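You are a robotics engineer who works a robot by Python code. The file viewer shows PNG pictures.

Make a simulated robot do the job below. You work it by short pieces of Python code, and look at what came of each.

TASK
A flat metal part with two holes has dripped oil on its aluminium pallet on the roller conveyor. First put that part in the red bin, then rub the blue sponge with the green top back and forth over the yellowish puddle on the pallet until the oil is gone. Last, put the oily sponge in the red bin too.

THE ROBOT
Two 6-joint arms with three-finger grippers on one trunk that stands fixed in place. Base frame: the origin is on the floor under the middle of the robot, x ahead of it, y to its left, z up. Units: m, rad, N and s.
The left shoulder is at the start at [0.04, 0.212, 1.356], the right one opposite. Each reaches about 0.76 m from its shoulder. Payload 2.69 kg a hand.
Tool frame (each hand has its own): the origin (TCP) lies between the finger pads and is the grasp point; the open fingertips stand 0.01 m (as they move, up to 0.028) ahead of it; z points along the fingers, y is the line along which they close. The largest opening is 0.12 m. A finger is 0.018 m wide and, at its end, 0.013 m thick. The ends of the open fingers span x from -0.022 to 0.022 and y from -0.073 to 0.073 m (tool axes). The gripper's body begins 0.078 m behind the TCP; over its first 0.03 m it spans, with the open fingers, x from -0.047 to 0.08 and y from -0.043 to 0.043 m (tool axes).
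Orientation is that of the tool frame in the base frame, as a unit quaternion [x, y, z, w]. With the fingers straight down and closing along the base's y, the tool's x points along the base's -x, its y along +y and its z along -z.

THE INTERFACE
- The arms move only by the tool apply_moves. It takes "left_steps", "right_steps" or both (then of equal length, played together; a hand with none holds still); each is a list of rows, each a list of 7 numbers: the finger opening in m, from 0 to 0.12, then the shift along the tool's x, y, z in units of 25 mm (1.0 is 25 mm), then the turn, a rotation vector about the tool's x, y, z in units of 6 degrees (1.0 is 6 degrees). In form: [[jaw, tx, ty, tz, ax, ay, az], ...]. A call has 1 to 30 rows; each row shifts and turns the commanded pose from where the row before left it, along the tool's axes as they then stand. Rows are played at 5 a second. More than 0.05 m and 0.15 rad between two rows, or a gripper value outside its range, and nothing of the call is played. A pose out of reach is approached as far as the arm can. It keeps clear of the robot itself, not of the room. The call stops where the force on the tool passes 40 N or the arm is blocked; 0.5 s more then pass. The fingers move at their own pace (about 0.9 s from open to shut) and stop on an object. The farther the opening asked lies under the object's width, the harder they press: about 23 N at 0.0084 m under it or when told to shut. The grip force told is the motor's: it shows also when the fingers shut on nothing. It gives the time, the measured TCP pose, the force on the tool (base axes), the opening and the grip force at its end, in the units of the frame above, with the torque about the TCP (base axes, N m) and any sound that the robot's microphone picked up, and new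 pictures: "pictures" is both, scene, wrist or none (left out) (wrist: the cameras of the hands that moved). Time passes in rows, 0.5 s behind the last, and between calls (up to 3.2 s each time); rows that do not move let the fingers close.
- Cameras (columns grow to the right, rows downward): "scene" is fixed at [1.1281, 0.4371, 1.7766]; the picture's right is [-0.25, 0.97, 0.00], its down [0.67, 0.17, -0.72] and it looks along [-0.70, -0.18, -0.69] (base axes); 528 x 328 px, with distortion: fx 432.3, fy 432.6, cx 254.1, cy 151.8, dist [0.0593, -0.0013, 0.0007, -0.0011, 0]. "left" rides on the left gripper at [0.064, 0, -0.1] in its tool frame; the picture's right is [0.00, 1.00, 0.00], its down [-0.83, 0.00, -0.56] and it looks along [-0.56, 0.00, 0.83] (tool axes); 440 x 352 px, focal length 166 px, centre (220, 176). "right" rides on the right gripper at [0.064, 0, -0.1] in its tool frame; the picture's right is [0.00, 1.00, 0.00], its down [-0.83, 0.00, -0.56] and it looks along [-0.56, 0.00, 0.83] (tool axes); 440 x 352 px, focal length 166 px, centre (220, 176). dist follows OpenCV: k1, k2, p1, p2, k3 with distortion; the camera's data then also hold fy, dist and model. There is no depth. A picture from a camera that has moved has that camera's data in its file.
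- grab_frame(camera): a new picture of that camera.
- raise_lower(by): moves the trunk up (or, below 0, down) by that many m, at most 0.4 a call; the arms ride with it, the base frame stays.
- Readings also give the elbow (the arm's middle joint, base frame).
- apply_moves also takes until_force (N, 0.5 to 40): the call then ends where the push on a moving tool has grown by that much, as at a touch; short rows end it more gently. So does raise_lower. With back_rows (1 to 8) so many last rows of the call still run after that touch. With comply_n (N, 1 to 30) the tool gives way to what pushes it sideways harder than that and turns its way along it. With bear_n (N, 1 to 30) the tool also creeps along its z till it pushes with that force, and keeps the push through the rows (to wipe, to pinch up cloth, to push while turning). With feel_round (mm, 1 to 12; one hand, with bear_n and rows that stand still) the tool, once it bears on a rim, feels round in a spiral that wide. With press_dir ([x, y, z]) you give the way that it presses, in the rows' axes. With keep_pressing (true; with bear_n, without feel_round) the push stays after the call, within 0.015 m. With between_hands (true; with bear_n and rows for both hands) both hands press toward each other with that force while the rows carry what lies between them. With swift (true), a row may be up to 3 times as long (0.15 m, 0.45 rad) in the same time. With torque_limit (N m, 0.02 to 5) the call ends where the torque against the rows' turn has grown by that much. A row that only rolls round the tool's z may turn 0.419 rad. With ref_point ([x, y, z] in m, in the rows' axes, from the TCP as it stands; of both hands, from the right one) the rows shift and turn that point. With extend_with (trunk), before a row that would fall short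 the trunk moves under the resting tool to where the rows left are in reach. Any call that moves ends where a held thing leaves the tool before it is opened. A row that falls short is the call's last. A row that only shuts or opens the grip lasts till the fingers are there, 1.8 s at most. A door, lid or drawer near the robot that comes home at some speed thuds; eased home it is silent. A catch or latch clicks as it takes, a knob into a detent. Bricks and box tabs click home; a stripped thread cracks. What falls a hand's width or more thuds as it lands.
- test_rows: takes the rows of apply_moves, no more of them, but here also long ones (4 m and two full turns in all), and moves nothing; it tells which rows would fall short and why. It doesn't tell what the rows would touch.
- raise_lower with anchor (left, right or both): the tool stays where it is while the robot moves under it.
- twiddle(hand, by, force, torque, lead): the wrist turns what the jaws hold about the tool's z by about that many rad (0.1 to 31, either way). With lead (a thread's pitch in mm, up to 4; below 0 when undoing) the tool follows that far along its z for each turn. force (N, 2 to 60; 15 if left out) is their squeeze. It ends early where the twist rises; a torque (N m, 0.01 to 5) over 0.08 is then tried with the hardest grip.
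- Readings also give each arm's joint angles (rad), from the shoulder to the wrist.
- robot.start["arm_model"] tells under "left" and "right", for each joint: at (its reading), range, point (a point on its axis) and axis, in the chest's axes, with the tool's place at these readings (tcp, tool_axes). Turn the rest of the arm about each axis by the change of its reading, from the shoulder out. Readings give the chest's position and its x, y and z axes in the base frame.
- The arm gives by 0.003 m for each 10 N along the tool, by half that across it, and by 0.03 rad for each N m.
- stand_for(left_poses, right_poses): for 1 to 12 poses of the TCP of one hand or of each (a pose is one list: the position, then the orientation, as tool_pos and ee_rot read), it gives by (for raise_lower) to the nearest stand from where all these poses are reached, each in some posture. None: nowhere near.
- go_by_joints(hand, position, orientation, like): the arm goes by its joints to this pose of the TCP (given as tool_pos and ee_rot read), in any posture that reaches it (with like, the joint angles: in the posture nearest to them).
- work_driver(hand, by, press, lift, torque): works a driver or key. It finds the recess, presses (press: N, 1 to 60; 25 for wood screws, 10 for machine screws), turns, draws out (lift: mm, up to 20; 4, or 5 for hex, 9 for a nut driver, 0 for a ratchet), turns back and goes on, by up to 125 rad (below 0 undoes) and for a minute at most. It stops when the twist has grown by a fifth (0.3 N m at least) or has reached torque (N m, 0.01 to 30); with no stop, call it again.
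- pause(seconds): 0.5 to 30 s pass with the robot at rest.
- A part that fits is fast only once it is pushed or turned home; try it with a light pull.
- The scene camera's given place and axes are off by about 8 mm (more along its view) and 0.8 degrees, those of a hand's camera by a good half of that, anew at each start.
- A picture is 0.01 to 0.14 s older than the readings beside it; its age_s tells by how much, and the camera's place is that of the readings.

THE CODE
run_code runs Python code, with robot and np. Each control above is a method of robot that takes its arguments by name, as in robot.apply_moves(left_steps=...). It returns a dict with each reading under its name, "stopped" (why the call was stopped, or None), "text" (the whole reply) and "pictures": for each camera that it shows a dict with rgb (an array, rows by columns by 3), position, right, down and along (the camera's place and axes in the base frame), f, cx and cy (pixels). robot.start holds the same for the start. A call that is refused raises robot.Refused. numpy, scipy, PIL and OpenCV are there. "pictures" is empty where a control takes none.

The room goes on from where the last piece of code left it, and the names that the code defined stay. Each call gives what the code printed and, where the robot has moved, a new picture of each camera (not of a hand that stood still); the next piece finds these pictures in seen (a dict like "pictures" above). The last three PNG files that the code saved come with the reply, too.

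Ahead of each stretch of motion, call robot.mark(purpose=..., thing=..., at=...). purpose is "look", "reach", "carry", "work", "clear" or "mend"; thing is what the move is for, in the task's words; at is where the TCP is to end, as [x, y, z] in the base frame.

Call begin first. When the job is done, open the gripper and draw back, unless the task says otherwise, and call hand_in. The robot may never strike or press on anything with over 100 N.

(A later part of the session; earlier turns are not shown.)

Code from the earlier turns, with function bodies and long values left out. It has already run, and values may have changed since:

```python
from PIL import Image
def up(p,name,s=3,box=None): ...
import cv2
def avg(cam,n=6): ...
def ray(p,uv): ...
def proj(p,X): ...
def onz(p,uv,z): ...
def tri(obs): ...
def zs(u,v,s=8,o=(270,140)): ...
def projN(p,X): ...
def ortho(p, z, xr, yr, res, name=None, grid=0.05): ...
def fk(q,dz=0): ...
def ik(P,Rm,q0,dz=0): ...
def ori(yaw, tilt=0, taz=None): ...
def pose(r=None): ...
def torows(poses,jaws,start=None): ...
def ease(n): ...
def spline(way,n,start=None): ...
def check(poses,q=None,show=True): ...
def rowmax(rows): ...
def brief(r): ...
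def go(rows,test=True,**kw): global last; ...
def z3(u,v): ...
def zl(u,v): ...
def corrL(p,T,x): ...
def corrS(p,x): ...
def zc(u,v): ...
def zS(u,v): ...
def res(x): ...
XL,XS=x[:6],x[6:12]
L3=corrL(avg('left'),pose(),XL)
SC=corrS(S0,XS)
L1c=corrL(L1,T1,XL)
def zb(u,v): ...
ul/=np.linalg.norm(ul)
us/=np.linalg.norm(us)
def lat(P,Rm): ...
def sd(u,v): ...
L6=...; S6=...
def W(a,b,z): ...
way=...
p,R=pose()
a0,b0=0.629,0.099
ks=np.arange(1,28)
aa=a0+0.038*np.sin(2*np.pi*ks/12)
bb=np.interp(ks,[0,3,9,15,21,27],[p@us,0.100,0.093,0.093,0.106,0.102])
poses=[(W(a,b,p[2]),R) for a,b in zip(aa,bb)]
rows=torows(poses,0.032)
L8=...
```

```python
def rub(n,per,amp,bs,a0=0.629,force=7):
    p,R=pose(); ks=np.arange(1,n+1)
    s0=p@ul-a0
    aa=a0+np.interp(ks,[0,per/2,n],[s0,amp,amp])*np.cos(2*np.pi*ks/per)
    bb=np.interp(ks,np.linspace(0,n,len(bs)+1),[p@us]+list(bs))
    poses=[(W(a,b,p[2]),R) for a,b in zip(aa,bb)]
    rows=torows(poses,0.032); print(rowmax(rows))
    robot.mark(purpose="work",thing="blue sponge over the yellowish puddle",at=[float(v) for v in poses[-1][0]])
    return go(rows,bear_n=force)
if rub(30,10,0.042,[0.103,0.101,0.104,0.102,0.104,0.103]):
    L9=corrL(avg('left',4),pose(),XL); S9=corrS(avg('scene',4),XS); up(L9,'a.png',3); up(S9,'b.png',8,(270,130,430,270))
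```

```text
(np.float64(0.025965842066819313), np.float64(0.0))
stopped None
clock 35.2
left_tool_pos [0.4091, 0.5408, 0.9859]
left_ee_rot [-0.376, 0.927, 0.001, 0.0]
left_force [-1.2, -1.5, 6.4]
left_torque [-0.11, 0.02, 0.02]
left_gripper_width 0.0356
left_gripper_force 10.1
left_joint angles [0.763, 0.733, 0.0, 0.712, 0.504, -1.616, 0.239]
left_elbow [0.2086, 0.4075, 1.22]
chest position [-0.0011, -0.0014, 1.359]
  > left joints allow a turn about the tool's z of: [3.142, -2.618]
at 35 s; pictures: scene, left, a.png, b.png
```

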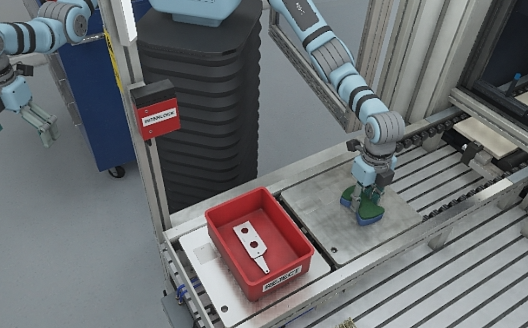

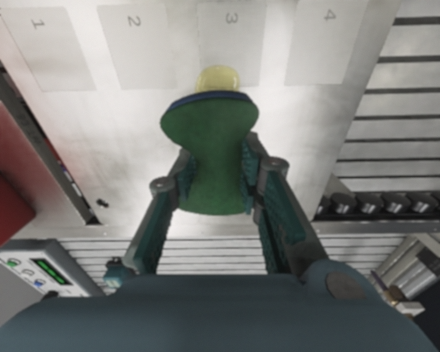

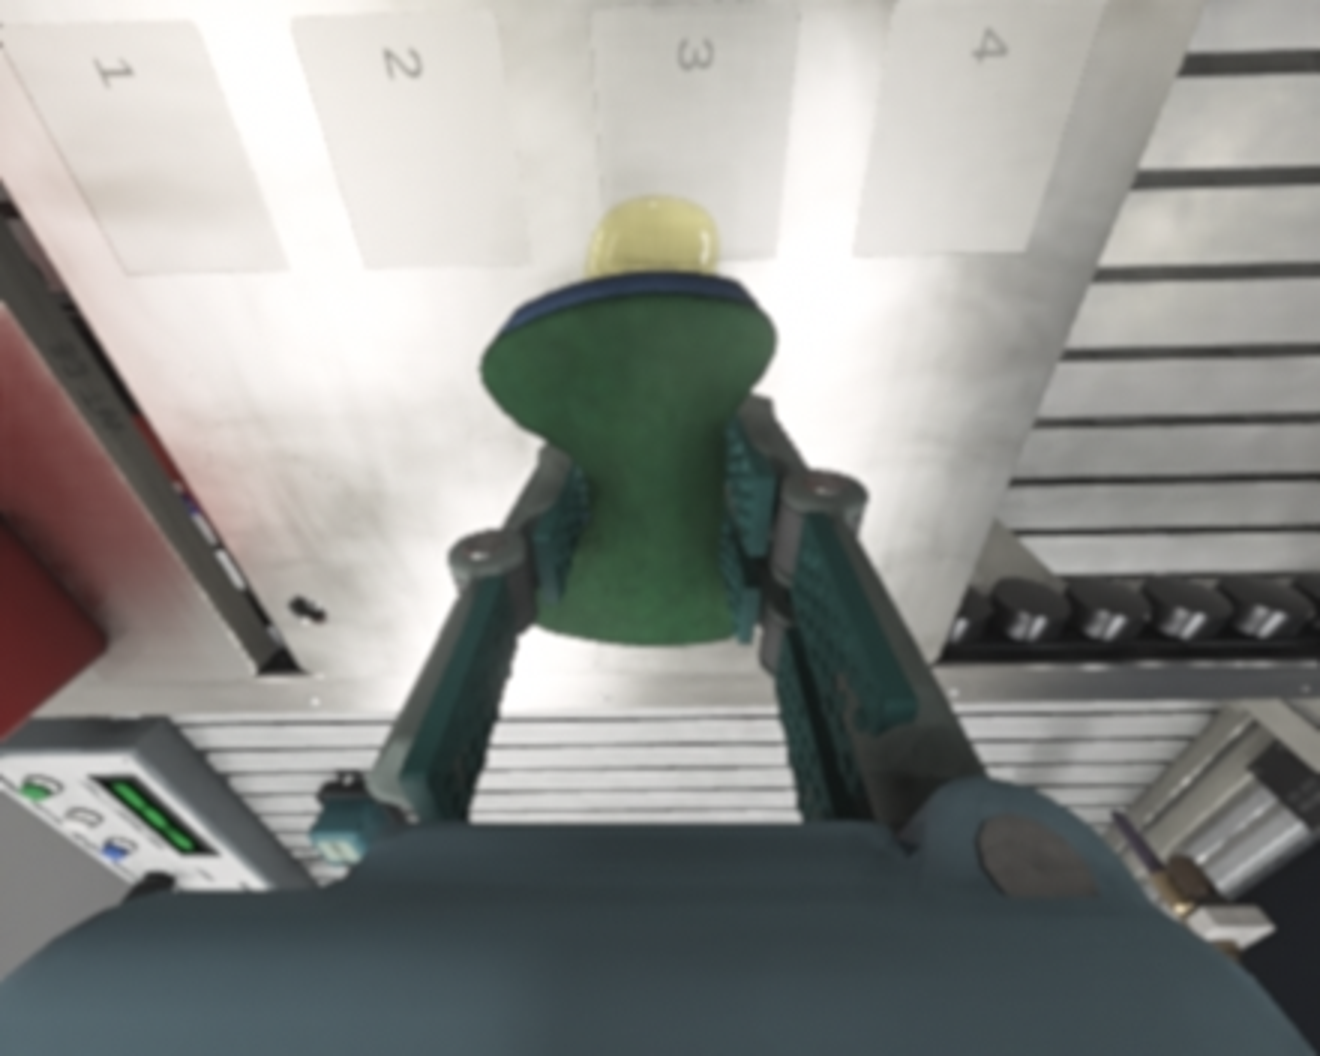

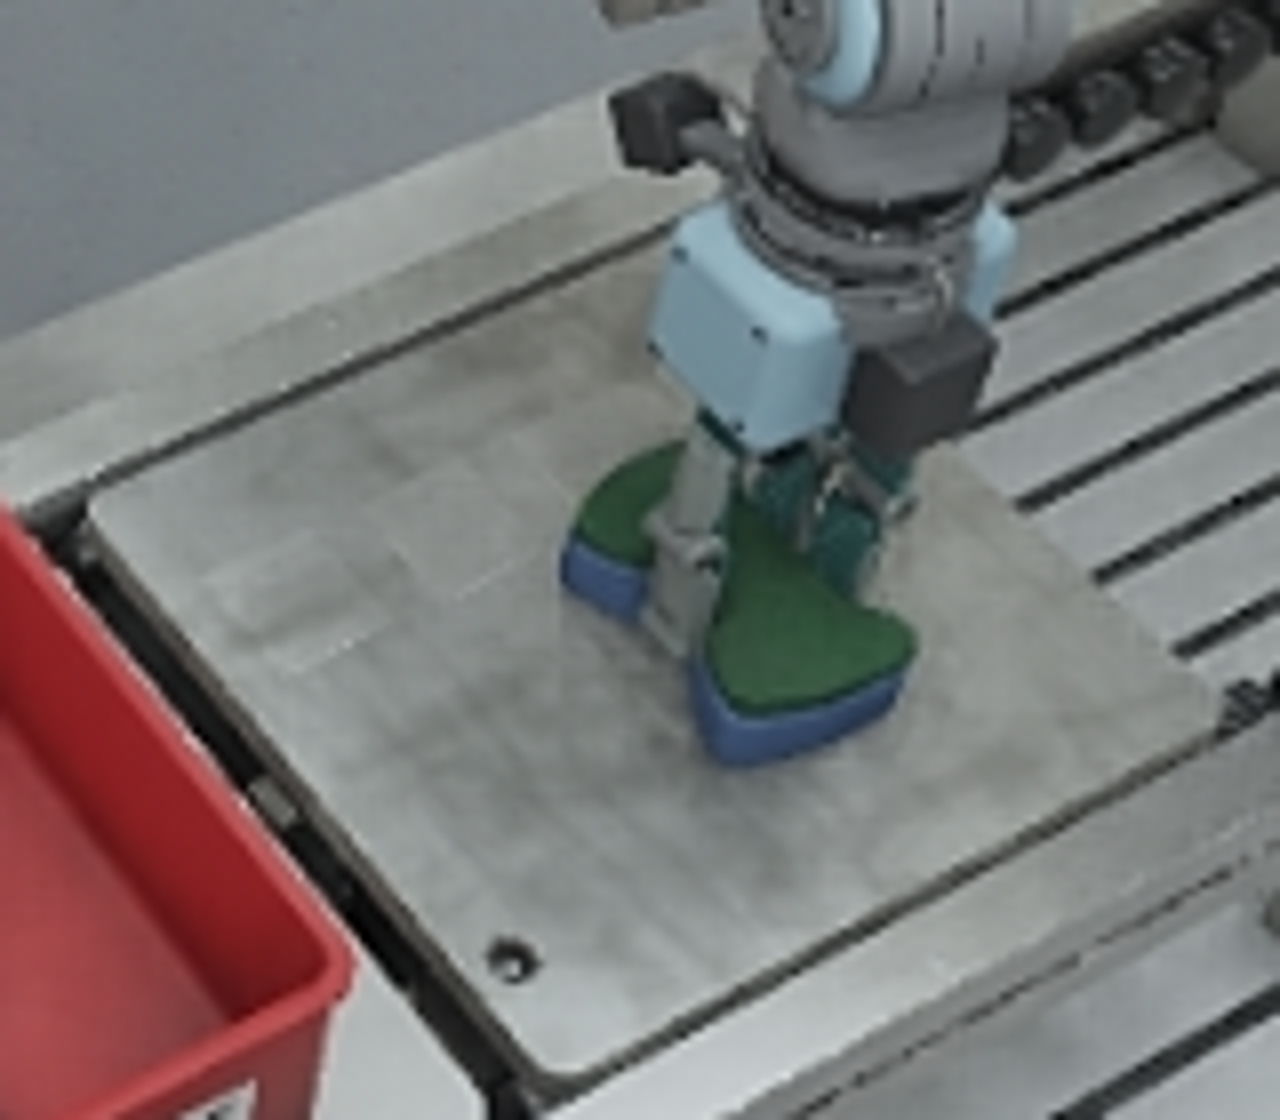

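```python
def orthoU(p,ar=(0.57,0.70),br=(0.05,0.15),res=0.00025,z=0.95):
    A,Bm=np.meshgrid(np.arange(*ar,res),np.arange(*br,res),indexing='ij')
    M=np.linalg.inv(np.array([ul[:2],us[:2]]))
    P=np.stack([M[0,0]*A+M[0,1]*Bm,M[1,0]*A+M[1,1]*Bm,np.full_like(A,z)],-1)
    u,v=projN(p,P)
    return cv2.remap(np.asarray(p['rgb']).astype(np.uint8),u.astype(np.float32),v.astype(np.float32),cv2.INTER_CUBIC)
ims=[orthoU(p) for p in (L1c,L6,L8,L9)]
Image.fromarray(np.hstack(ims)).save('a.png')
for im in ims:
    print(im[155:175,195:225].reshape(-1,3).mean(0), im[80:100,195:225].reshape(-1,3).mean(0))
```

```text
[214.7217 211.4633 160.6433] [227.5733 224.445  218.8833]
[198.03   195.31   138.3933] [223.7183 221.43   216.9983]
[170.1183 164.2567 117.1133] [195.8067 193.8533 187.3833]
[189.4983 182.7933 130.0833] [204.7267 202.38   195.37  ]
at 35 s; pictures: a.png
```

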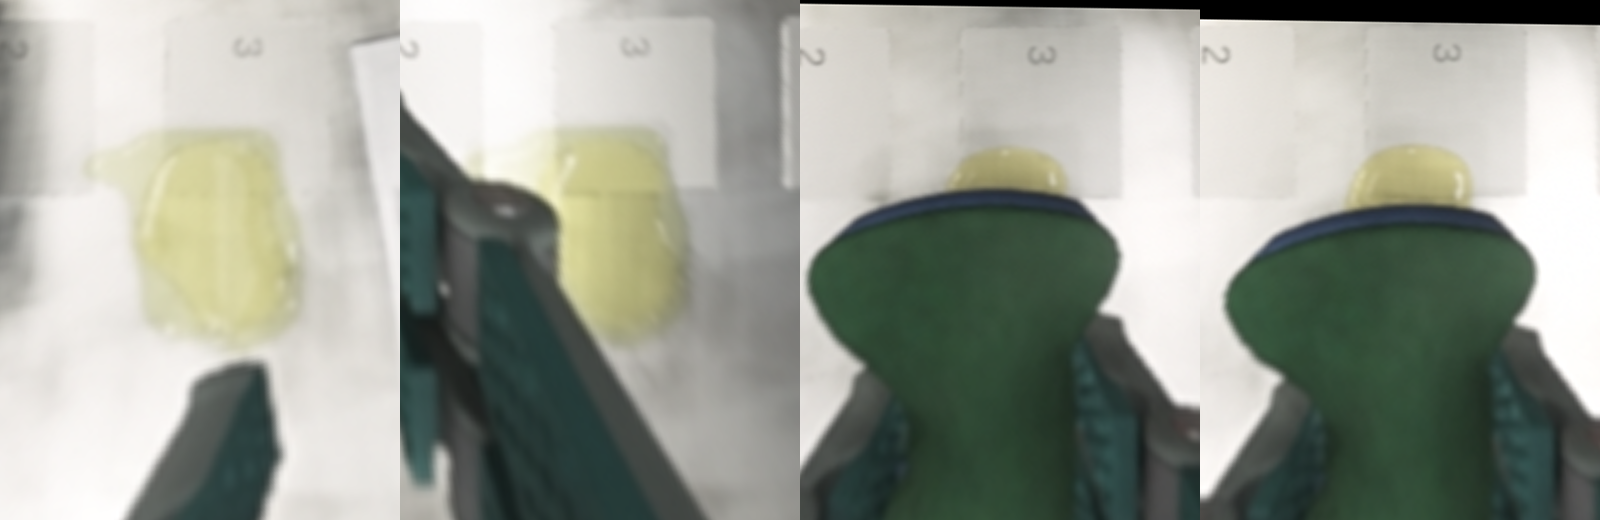

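```python
if rub(30,7.5,0.043,[0.098,0.094,0.100,0.108,0.110,0.103],force=8.5):
    L10=corrL(avg('left',4),pose(),XL); S10=corrS(avg('scene',4),XS); up(L10,'a.png',3); up(S10,'b.png',8,(270,130,430,270))
```

```text
(np.float64(0.03479890339574541), np.float64(0.0))
stopped None
clock 41.7
left_tool_pos [0.4114, 0.5407, 0.9848]
left_ee_rot [-0.376, 0.926, 0.0, -0.001]
left_force [-2.1, -2.1, 8.0]
left_torque [-0.05, 0.04, -0.01]
left_gripper_width 0.0356
left_gripper_force 10.7
left_joint angles [0.78, 0.728, 0.0, 0.679, 0.492, -1.604, 0.227]
left_elbow [0.2149, 0.4091, 1.2228]
chest position [-0.0021, -0.0028, 1.3593]
  > left joints allow a turn about the tool's z of: [3.142, -2.793]
at 42 s; pictures: scene, a.png, b.png
```

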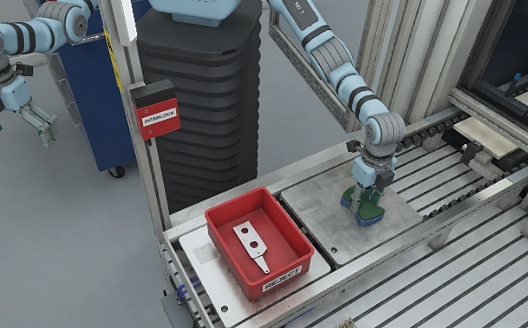

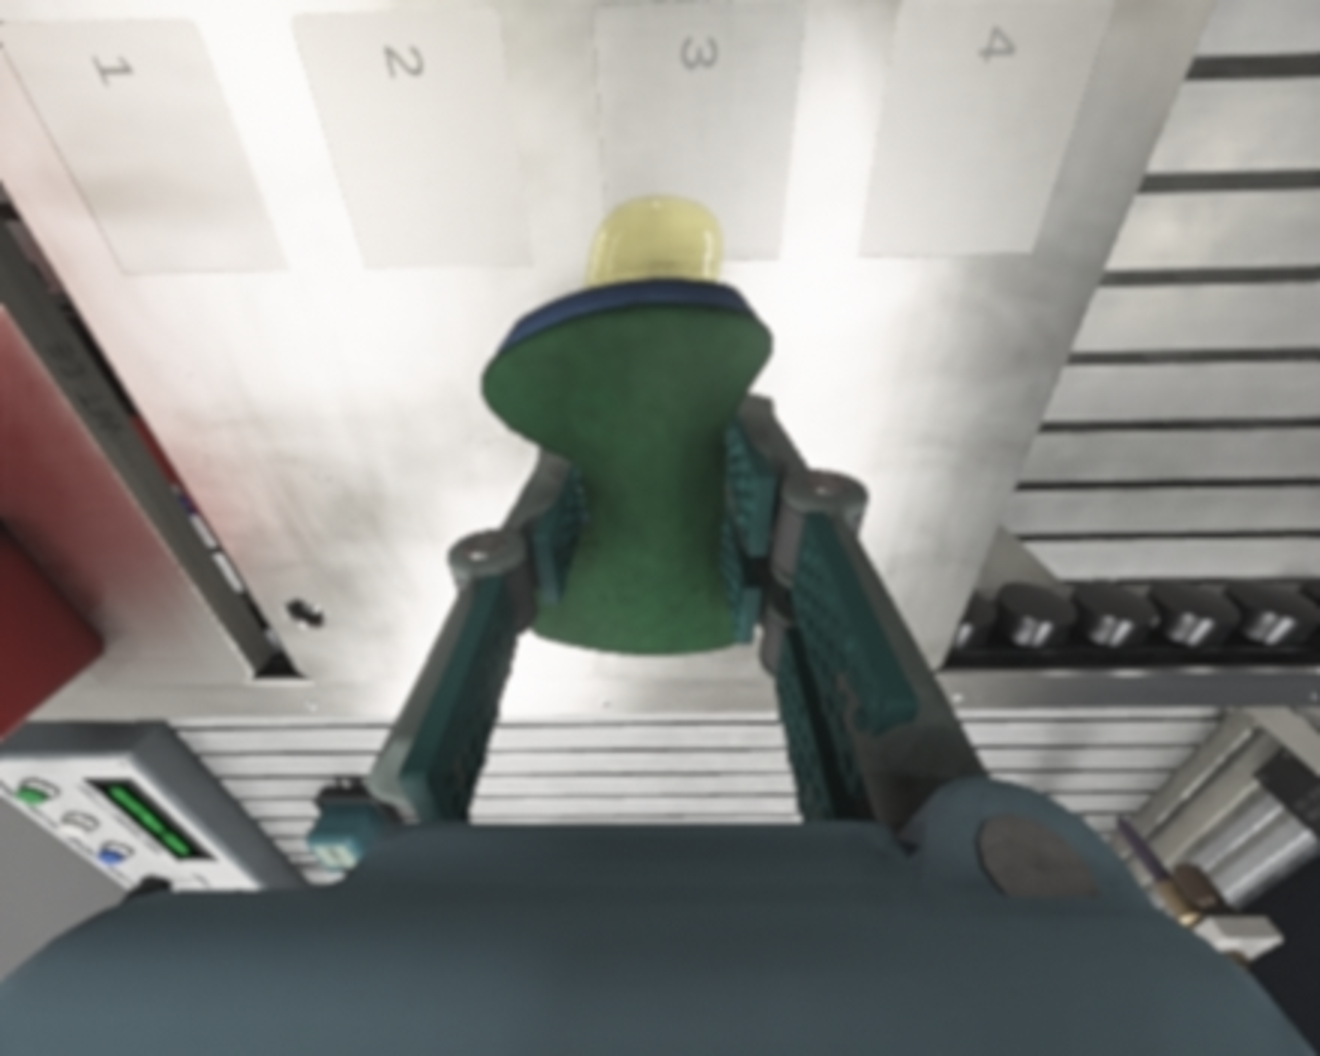

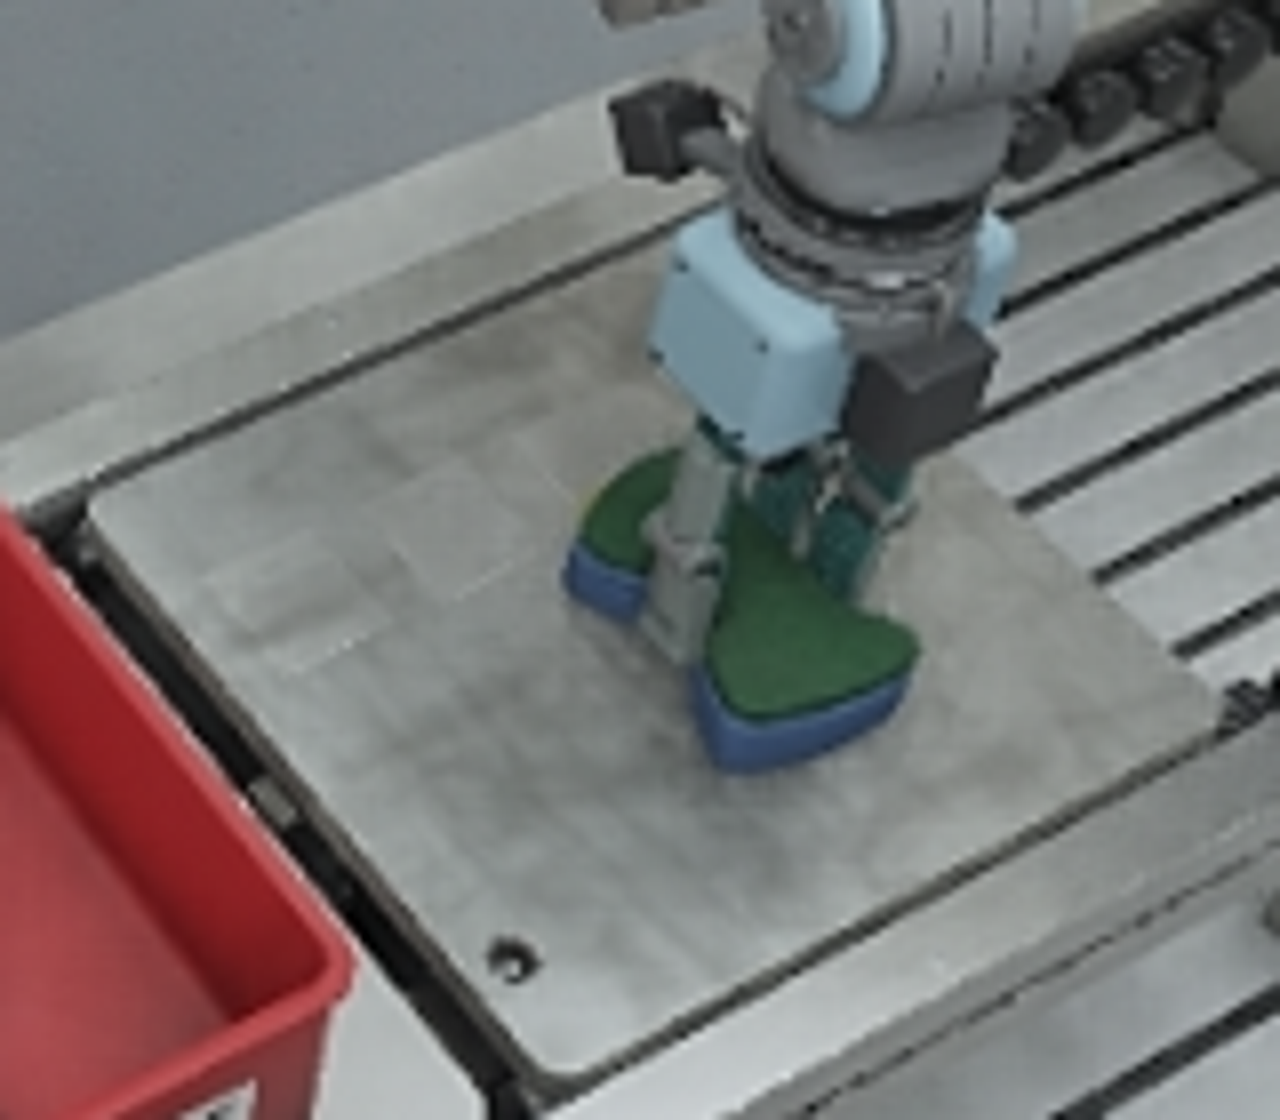

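```python
p,R=pose(); n=30; ks=np.arange(1,n+1)
# start in the middle of a crosswise stroke, end on the bin's side
ph=2*np.pi*ks/ (n/2.75)
bb=0.101+0.058*np.sin(ph)
aa=np.interp(ks,[0,3,n],[p@ul,0.632,0.630])
poses=[(W(a,b,p[2]),R) for a,b in zip(aa,bb)]
rows=torows(poses,0.032); print(rowmax(rows)); check(poses[:12])
robot.mark(purpose="work",thing="blue sponge over the yellowish puddle",at=[float(v) for v in poses[-1][0]])
if go(rows,bear_n=7.5):
    L11=corrL(avg('left',4),pose(),XL); S11=corrS(avg('scene',4),XS); up(L11,'a.png',3); up(S11,'b.png',8,(270,130,430,270))
```

```text
(np.float64(0.033648522148693474), np.float64(0.0))
[0.38  0.554 0.985] [ 0.6   0.82  0.88  0.65 -1.65  0.29] err 0.0000 elbow [0.176 0.427 1.21 ] door 0.144
[0.356 0.56  0.985] [ 0.46  0.89  1.    0.77 -1.65  0.34] err 0.0000 elbow [0.147 0.441 1.207] door 0.112
[0.343 0.553 0.985] [ 0.36  0.93  1.12  0.86 -1.64  0.41] err 0.0000 elbow [0.127 0.449 1.206] door 0.091
[0.353 0.543 0.985] [ 0.39  0.9   1.12  0.81 -1.67  0.42] err 0.0000 elbow [0.135 0.443 1.201] door 0.100
[0.373 0.523 0.985] [ 0.45  0.83  1.13  0.73 -1.71  0.45] err 0.0000 elbow [0.152 0.429 1.193] door 0.120
[0.396 0.499 0.985] [ 0.53  0.74  1.11  0.63 -1.74  0.46] err 0.0000 elbow [0.173 0.411 1.187] door 0.146
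[0.414 0.48  0.985] [ 0.59  0.67  1.08  0.55 -1.76  0.47] err 0.0000 elbow [0.191 0.395 1.184] door 0.169
[0.423 0.471 0.985] [ 0.62  0.64  1.07  0.52 -1.76  0.47] err 0.0000 elbow [0.199 0.388 1.184] door 0.180
[0.419 0.475 0.985] [ 0.6   0.65  1.08  0.53 -1.76  0.47] err 0.0000 elbow [0.195 0.391 1.184] door 0.175
[0.403 0.491 0.985] [ 0.55  0.71  1.1   0.6  -1.75  0.47] err 0.0000 elbow [0.18  0.405 1.185] door 0.155
[0.381 0.514 0.985] [ 0.48  0.8   1.13  0.7  -1.72  0.46] err 0.0000 elbow [0.159 0.423 1.19 ] door 0.129
[0.359 0.536 0.985] [ 0.41  0.88  1.13  0.79 -1.68  0.44] err 0.0000 elbow [0.14  0.439 1.199] door 0.106
stopped None
clock 48.2
left_tool_pos [0.4204, 0.4714, 0.9868]
left_ee_rot [-0.377, 0.926, 0.003, 0.0]
left_force [-2.2, 3.0, 8.1]
left_torque [0.08, 0.09, 0.03]
left_gripper_width 0.0361
left_gripper_force 10.7
left_joint angles [0.614, 0.642, 0.0, 1.073, 0.515, -1.768, 0.475]
left_elbow [0.1965, 0.3889, 1.1843]
chest position [-0.002, -0.0001, 1.3585]
  > left joints allow a turn about the tool's z of: [3.491, -2.443]
at 48 s; pictures: scene, left, a.png, b.png
```

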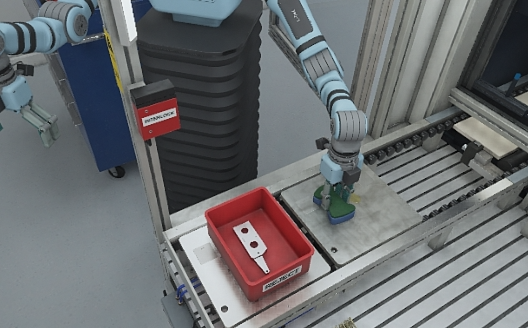

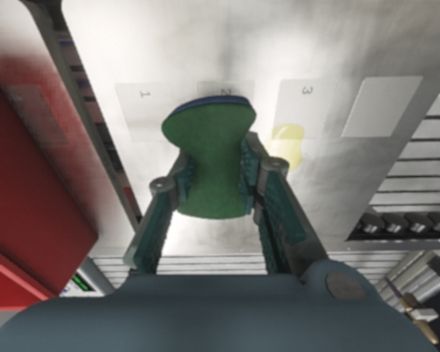

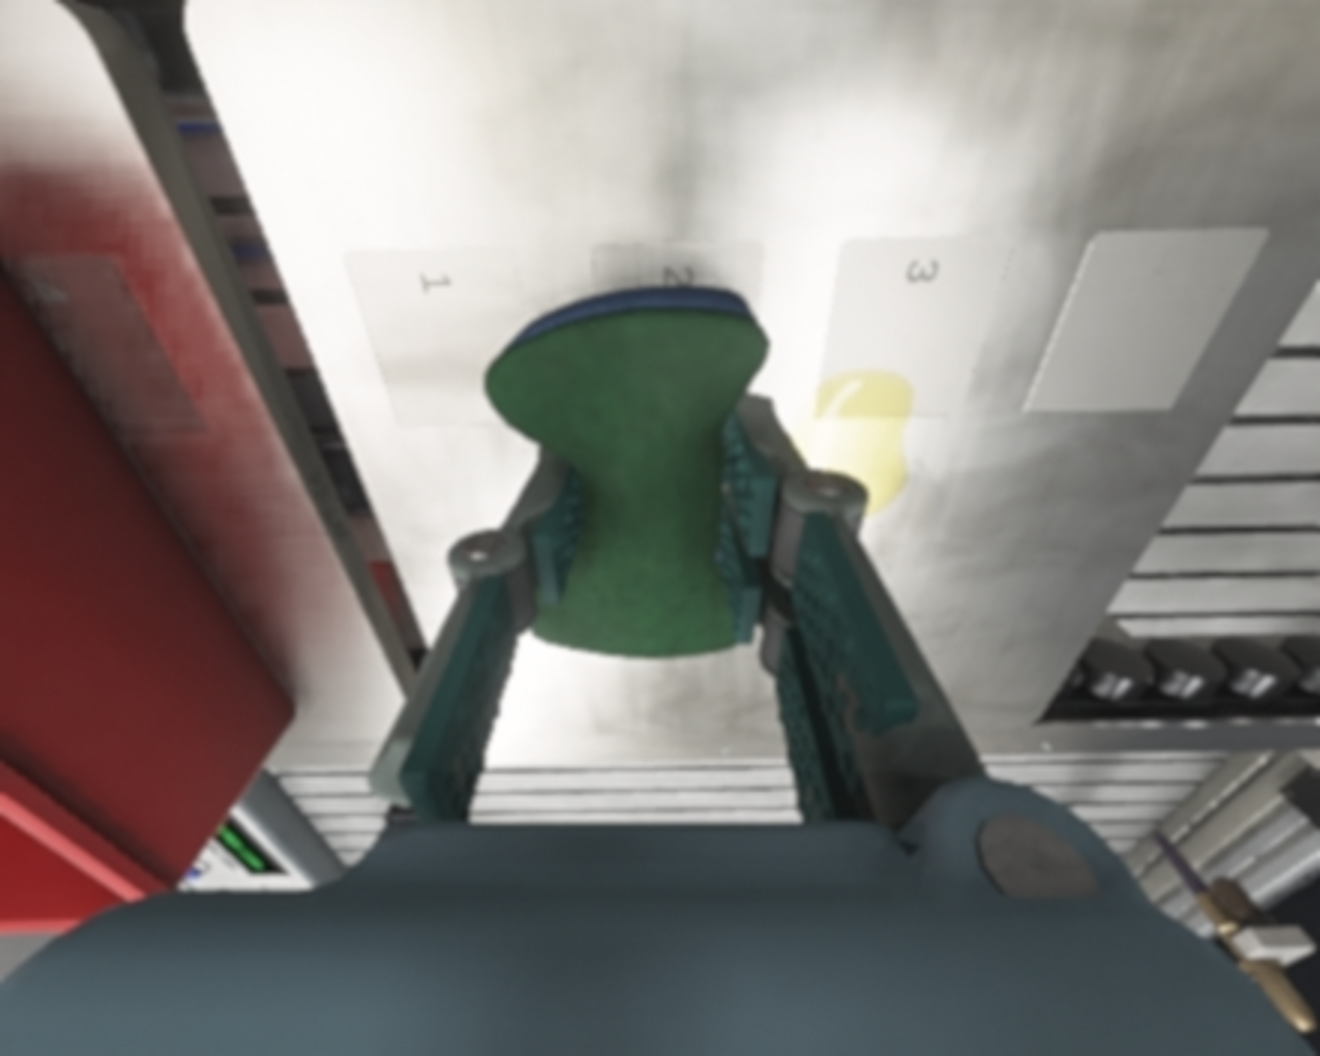

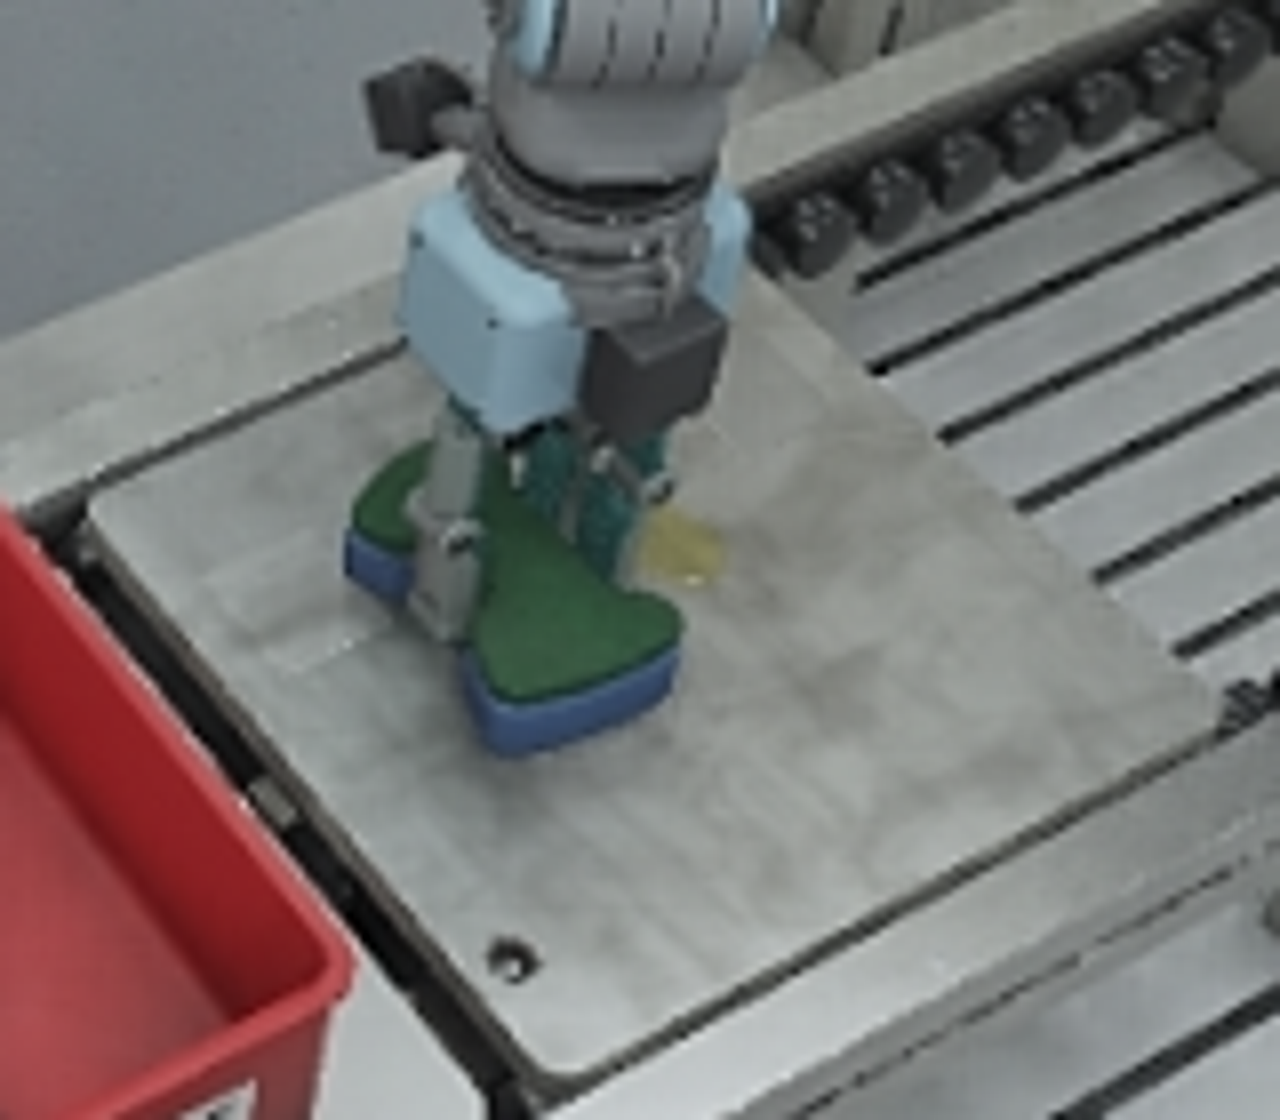

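```python
L11=corrL(avg('left',10),pose(),XL); S11=corrS(avg('scene',10),XS)
ims=[orthoU(p,(0.585,0.675),(0.06,0.135),0.0002) for p in (L1c,L3,L6,L10)]
ims2=[orthoU(p,(0.585,0.675),(0.06,0.135),0.0002) for p in (L11,SC,S6,S11)]
big=np.vstack([np.hstack(ims),np.hstack(ims2)]); Image.fromarray(big).save('a.png')
f=big.astype(float); y=1-f[...,2]/(0.5*(f[...,0]+f[...,1])+1)
Image.fromarray(cv2.applyColorMap(np.clip(y*600,0,255).astype(np.uint8),cv2.COLORMAP_TURBO)[...,::-1]).save('b.png')
```

```text
at 48 s; pictures: a.png, b.png
```

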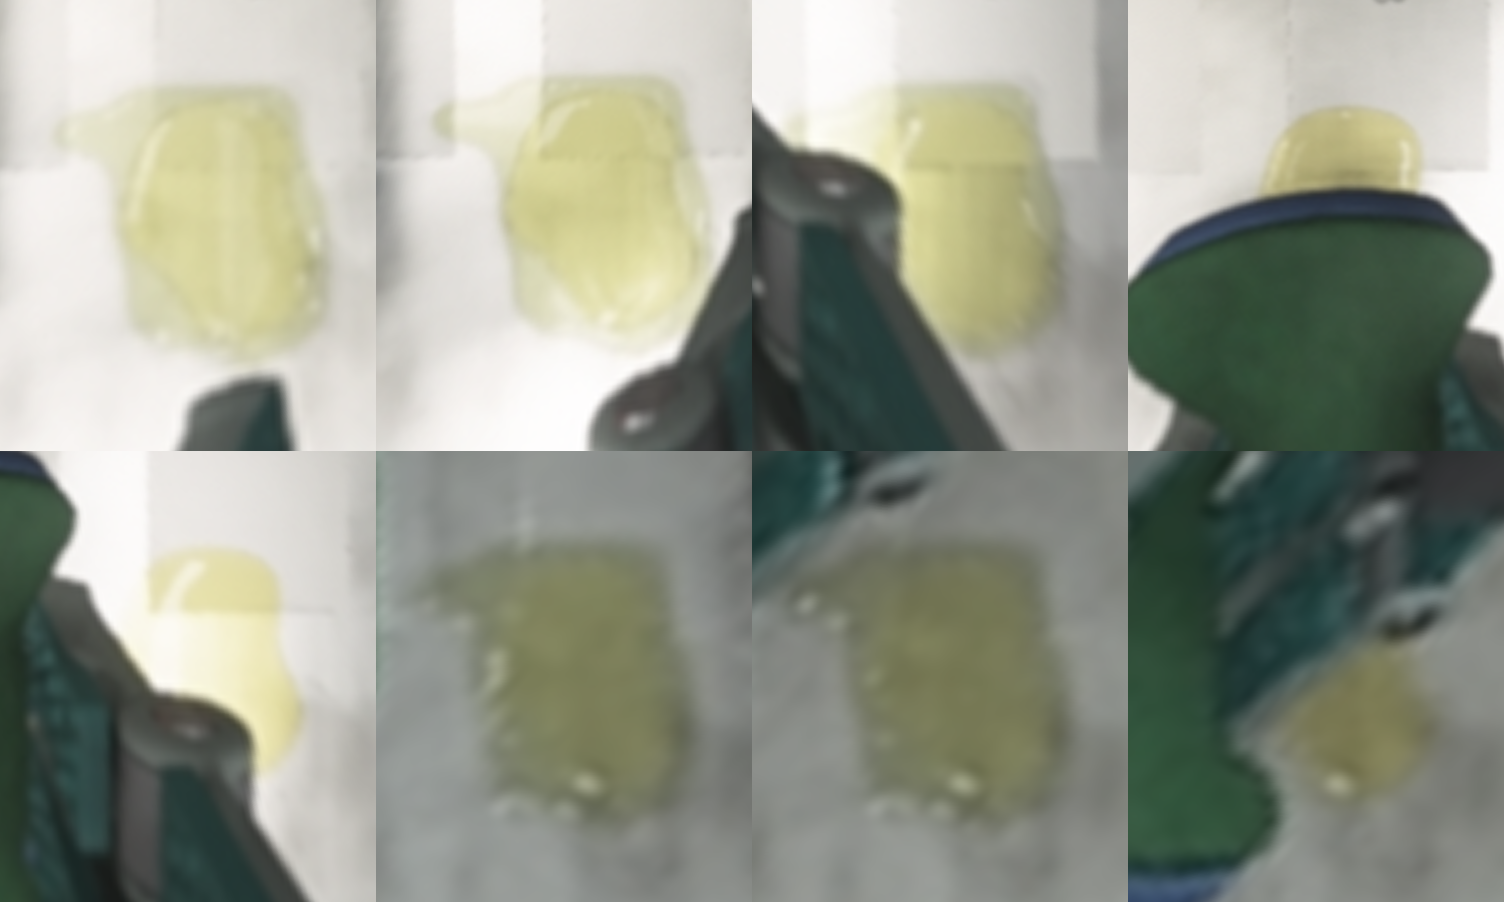

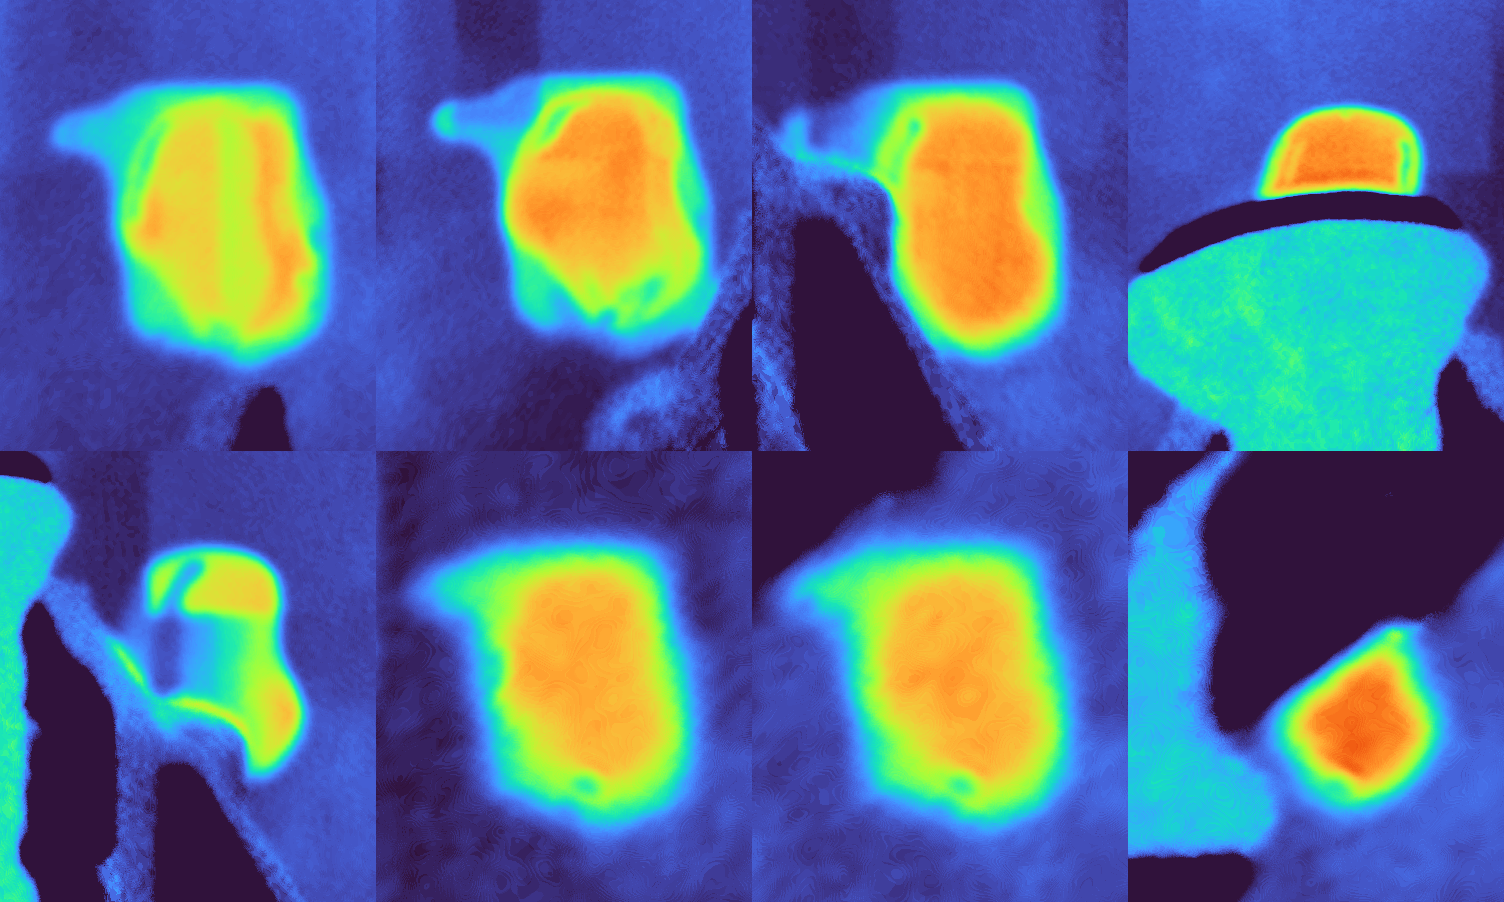

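```python
p,R=pose(); n=30; ks=np.arange(1,n+1)
bb=np.interp(ks,[0,4,n],[p@us,0.102,0.102])
aa=np.where(ks<=3,0.630,0.630+0.041*np.sin(2*np.pi*(ks-3)/12))
poses=[(W(a,b,p[2]),R) for a,b in zip(aa,bb)]
rows=torows(poses,0.022); print(rowmax(rows))
robot.mark(purpose="work",thing="blue sponge over the yellowish puddle",at=[float(v) for v in poses[-1][0]])
if go(rows,bear_n=13):
    L12=corrL(avg('left',4),pose(),XL); S12=corrS(avg('scene',4),XS); up(L12,'a.png',3); up(S12,'b.png',8,(270,130,430,270))
```

```text
(np.float64(0.024837733495903326), np.float64(0.0))
stopped None
clock 54.7
left_tool_pos [0.4103, 0.5385, 0.9841]
left_ee_rot [-0.375, 0.927, 0.0, -0.001]
left_force [-4.7, -3.5, 13.2]
left_torque [-0.06, 0.14, -0.02]
left_gripper_width 0.0286
left_gripper_force 15.1
left_joint angles [0.775, 0.721, 0.0, 0.682, 0.49, -1.599, 0.23]
left_elbow [0.2141, 0.4065, 1.2202]
chest position [-0.0021, -0.0024, 1.3586]
  > left joints allow a turn about the tool's z of: [3.142, -2.793]
at 55 s; pictures: scene, left, a.png, b.png
```

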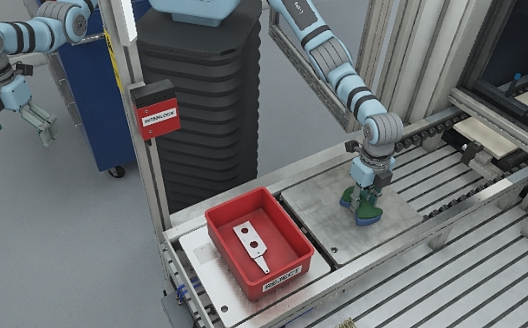

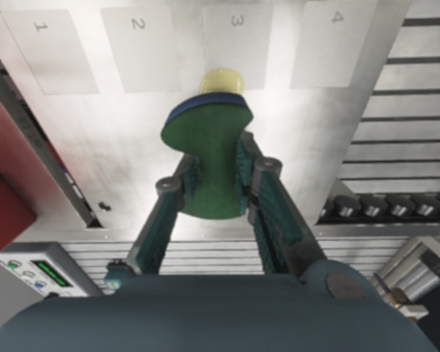

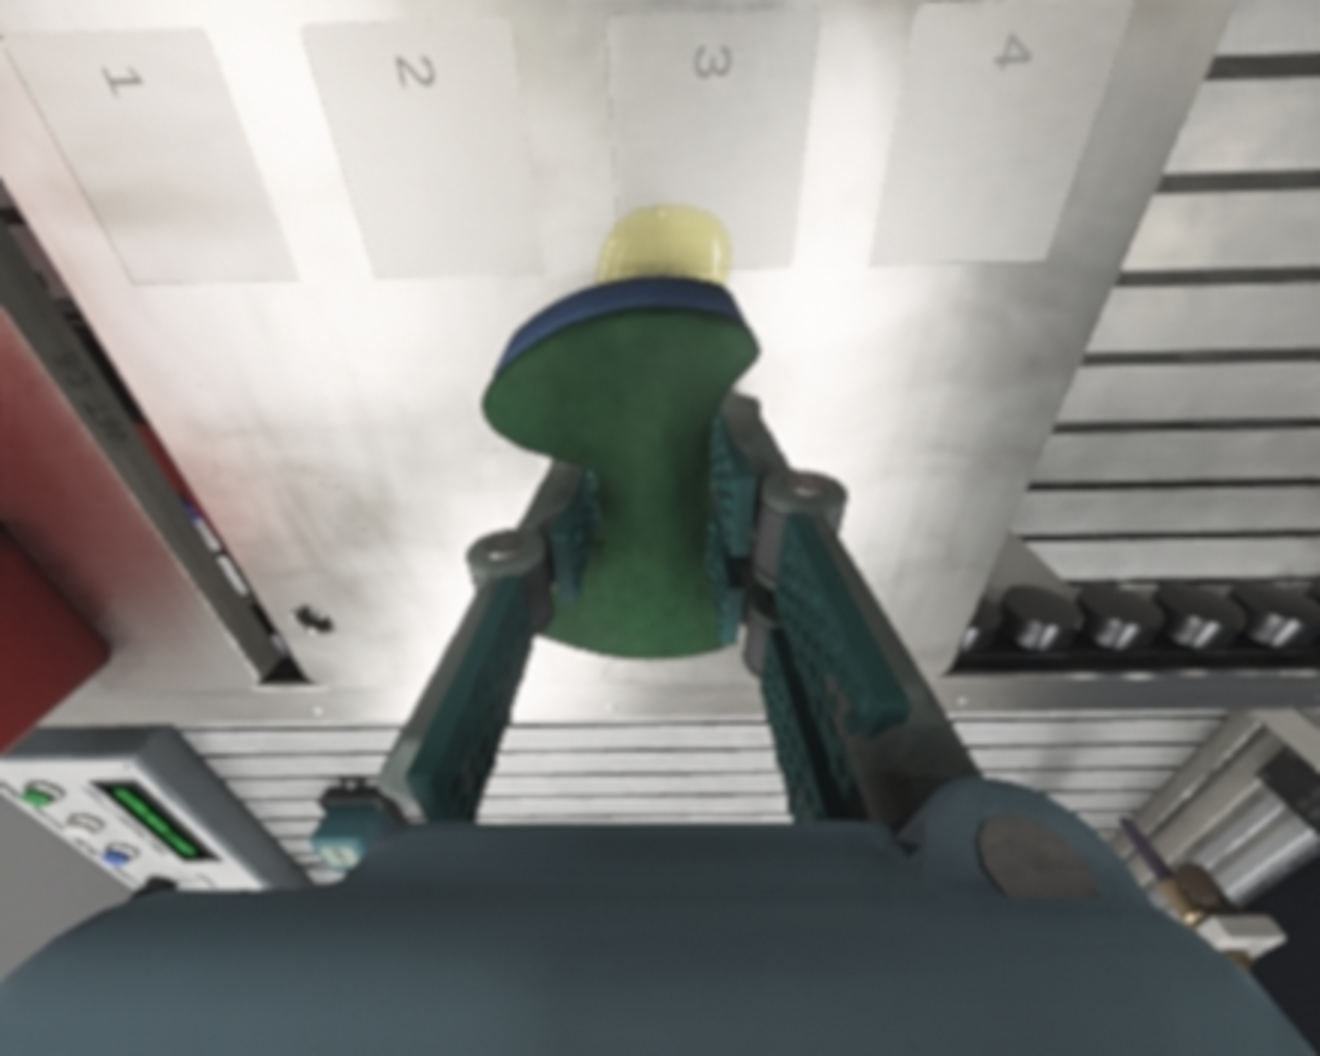

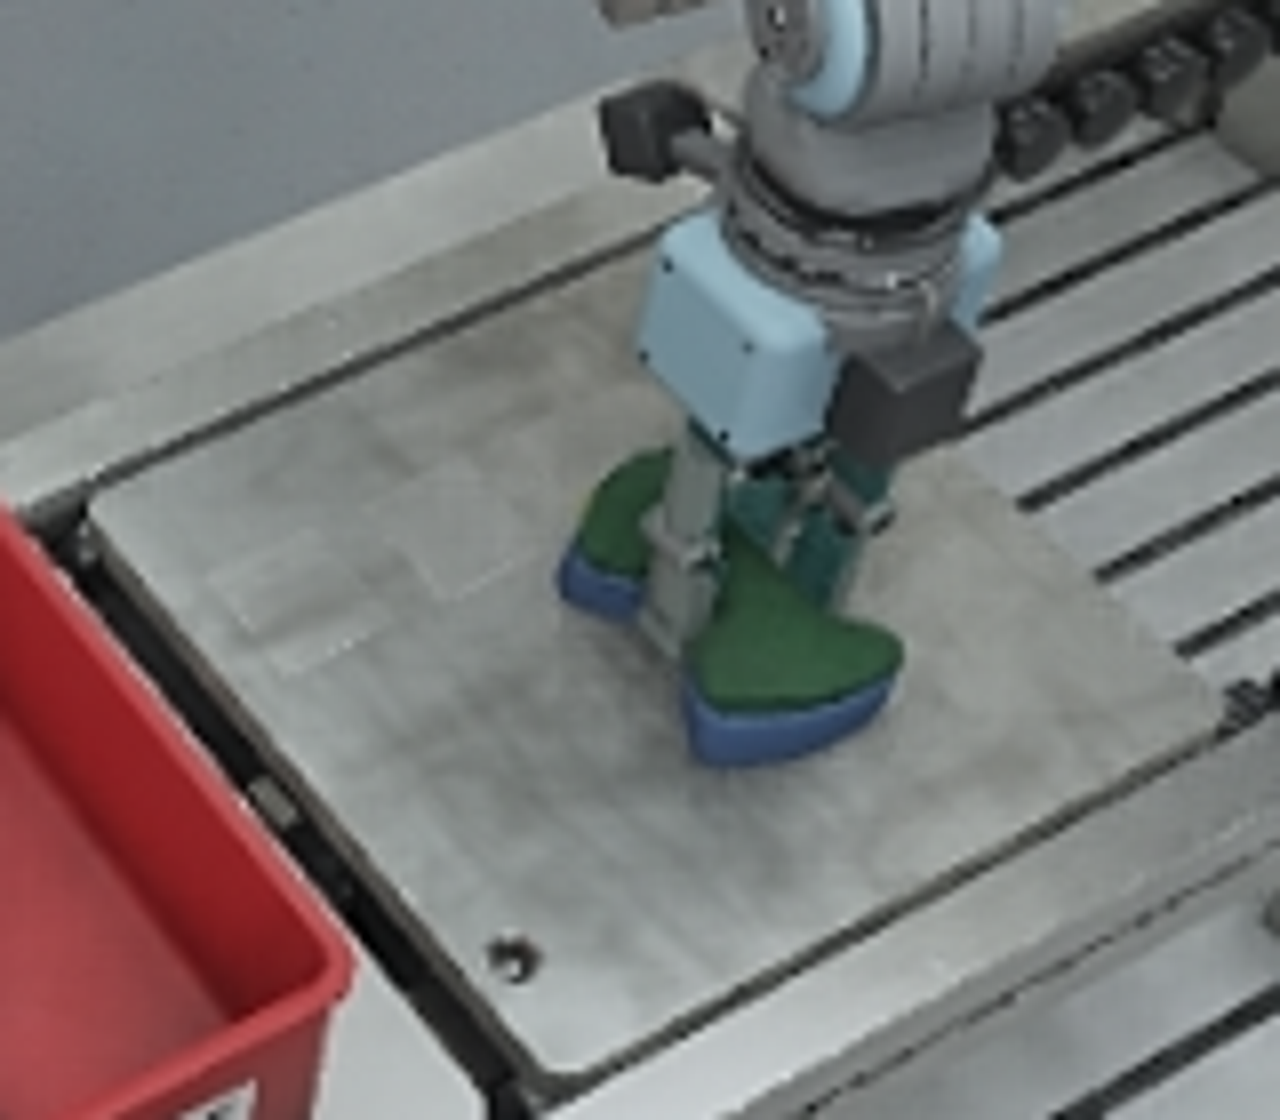

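```python
p,R=pose(); n=30; ks=np.arange(1,n+1)
aa=0.630+np.interp(ks,[0,7,22,30],[p@ul-0.630,0.025,0.025,0.041])*np.cos(2*np.pi*ks/15)
zz=np.interp(ks,[0,3,n],[p[2],p[2]+0.005,p[2]+0.005])
poses=[(W(a,0.102,z),R) for a,z in zip(aa,zz)]
rows=torows(poses,[0.022,0.026,0.033,0.04]+[0.046]*26); print(rowmax(rows))
robot.mark(purpose="work",thing="blue sponge over the yellowish puddle",at=[float(v) for v in poses[-1][0]])
if go(rows,bear_n=4):
    L13=corrL(avg('left',4),pose(),XL); S13=corrS(avg('scene',4),XS); up(L13,'a.png',3); up(S13,'b.png',8,(270,130,430,270))
```

```text
(np.float64(0.014265073467786108), np.float64(0.0))
stopped None
clock 61.2
left_tool_pos [0.4125, 0.5419, 0.988]
left_ee_rot [-0.375, 0.927, 0.0, -0.002]
left_force [-1.6, -0.8, 3.1]
left_torque [0.0, 0.0, -0.01]
left_gripper_width 0.0488
left_gripper_force 6.3
left_joint angles [0.789, 0.728, 0.0, 0.681, 0.487, -1.609, 0.225]
left_elbow [0.2141, 0.4074, 1.2231]
chest position [-0.0005, -0.0013, 1.3584]
  > left joints allow a turn about the tool's z of: [3.142, -2.793]
at 61 s; pictures: scene, left, a.png, b.png
```

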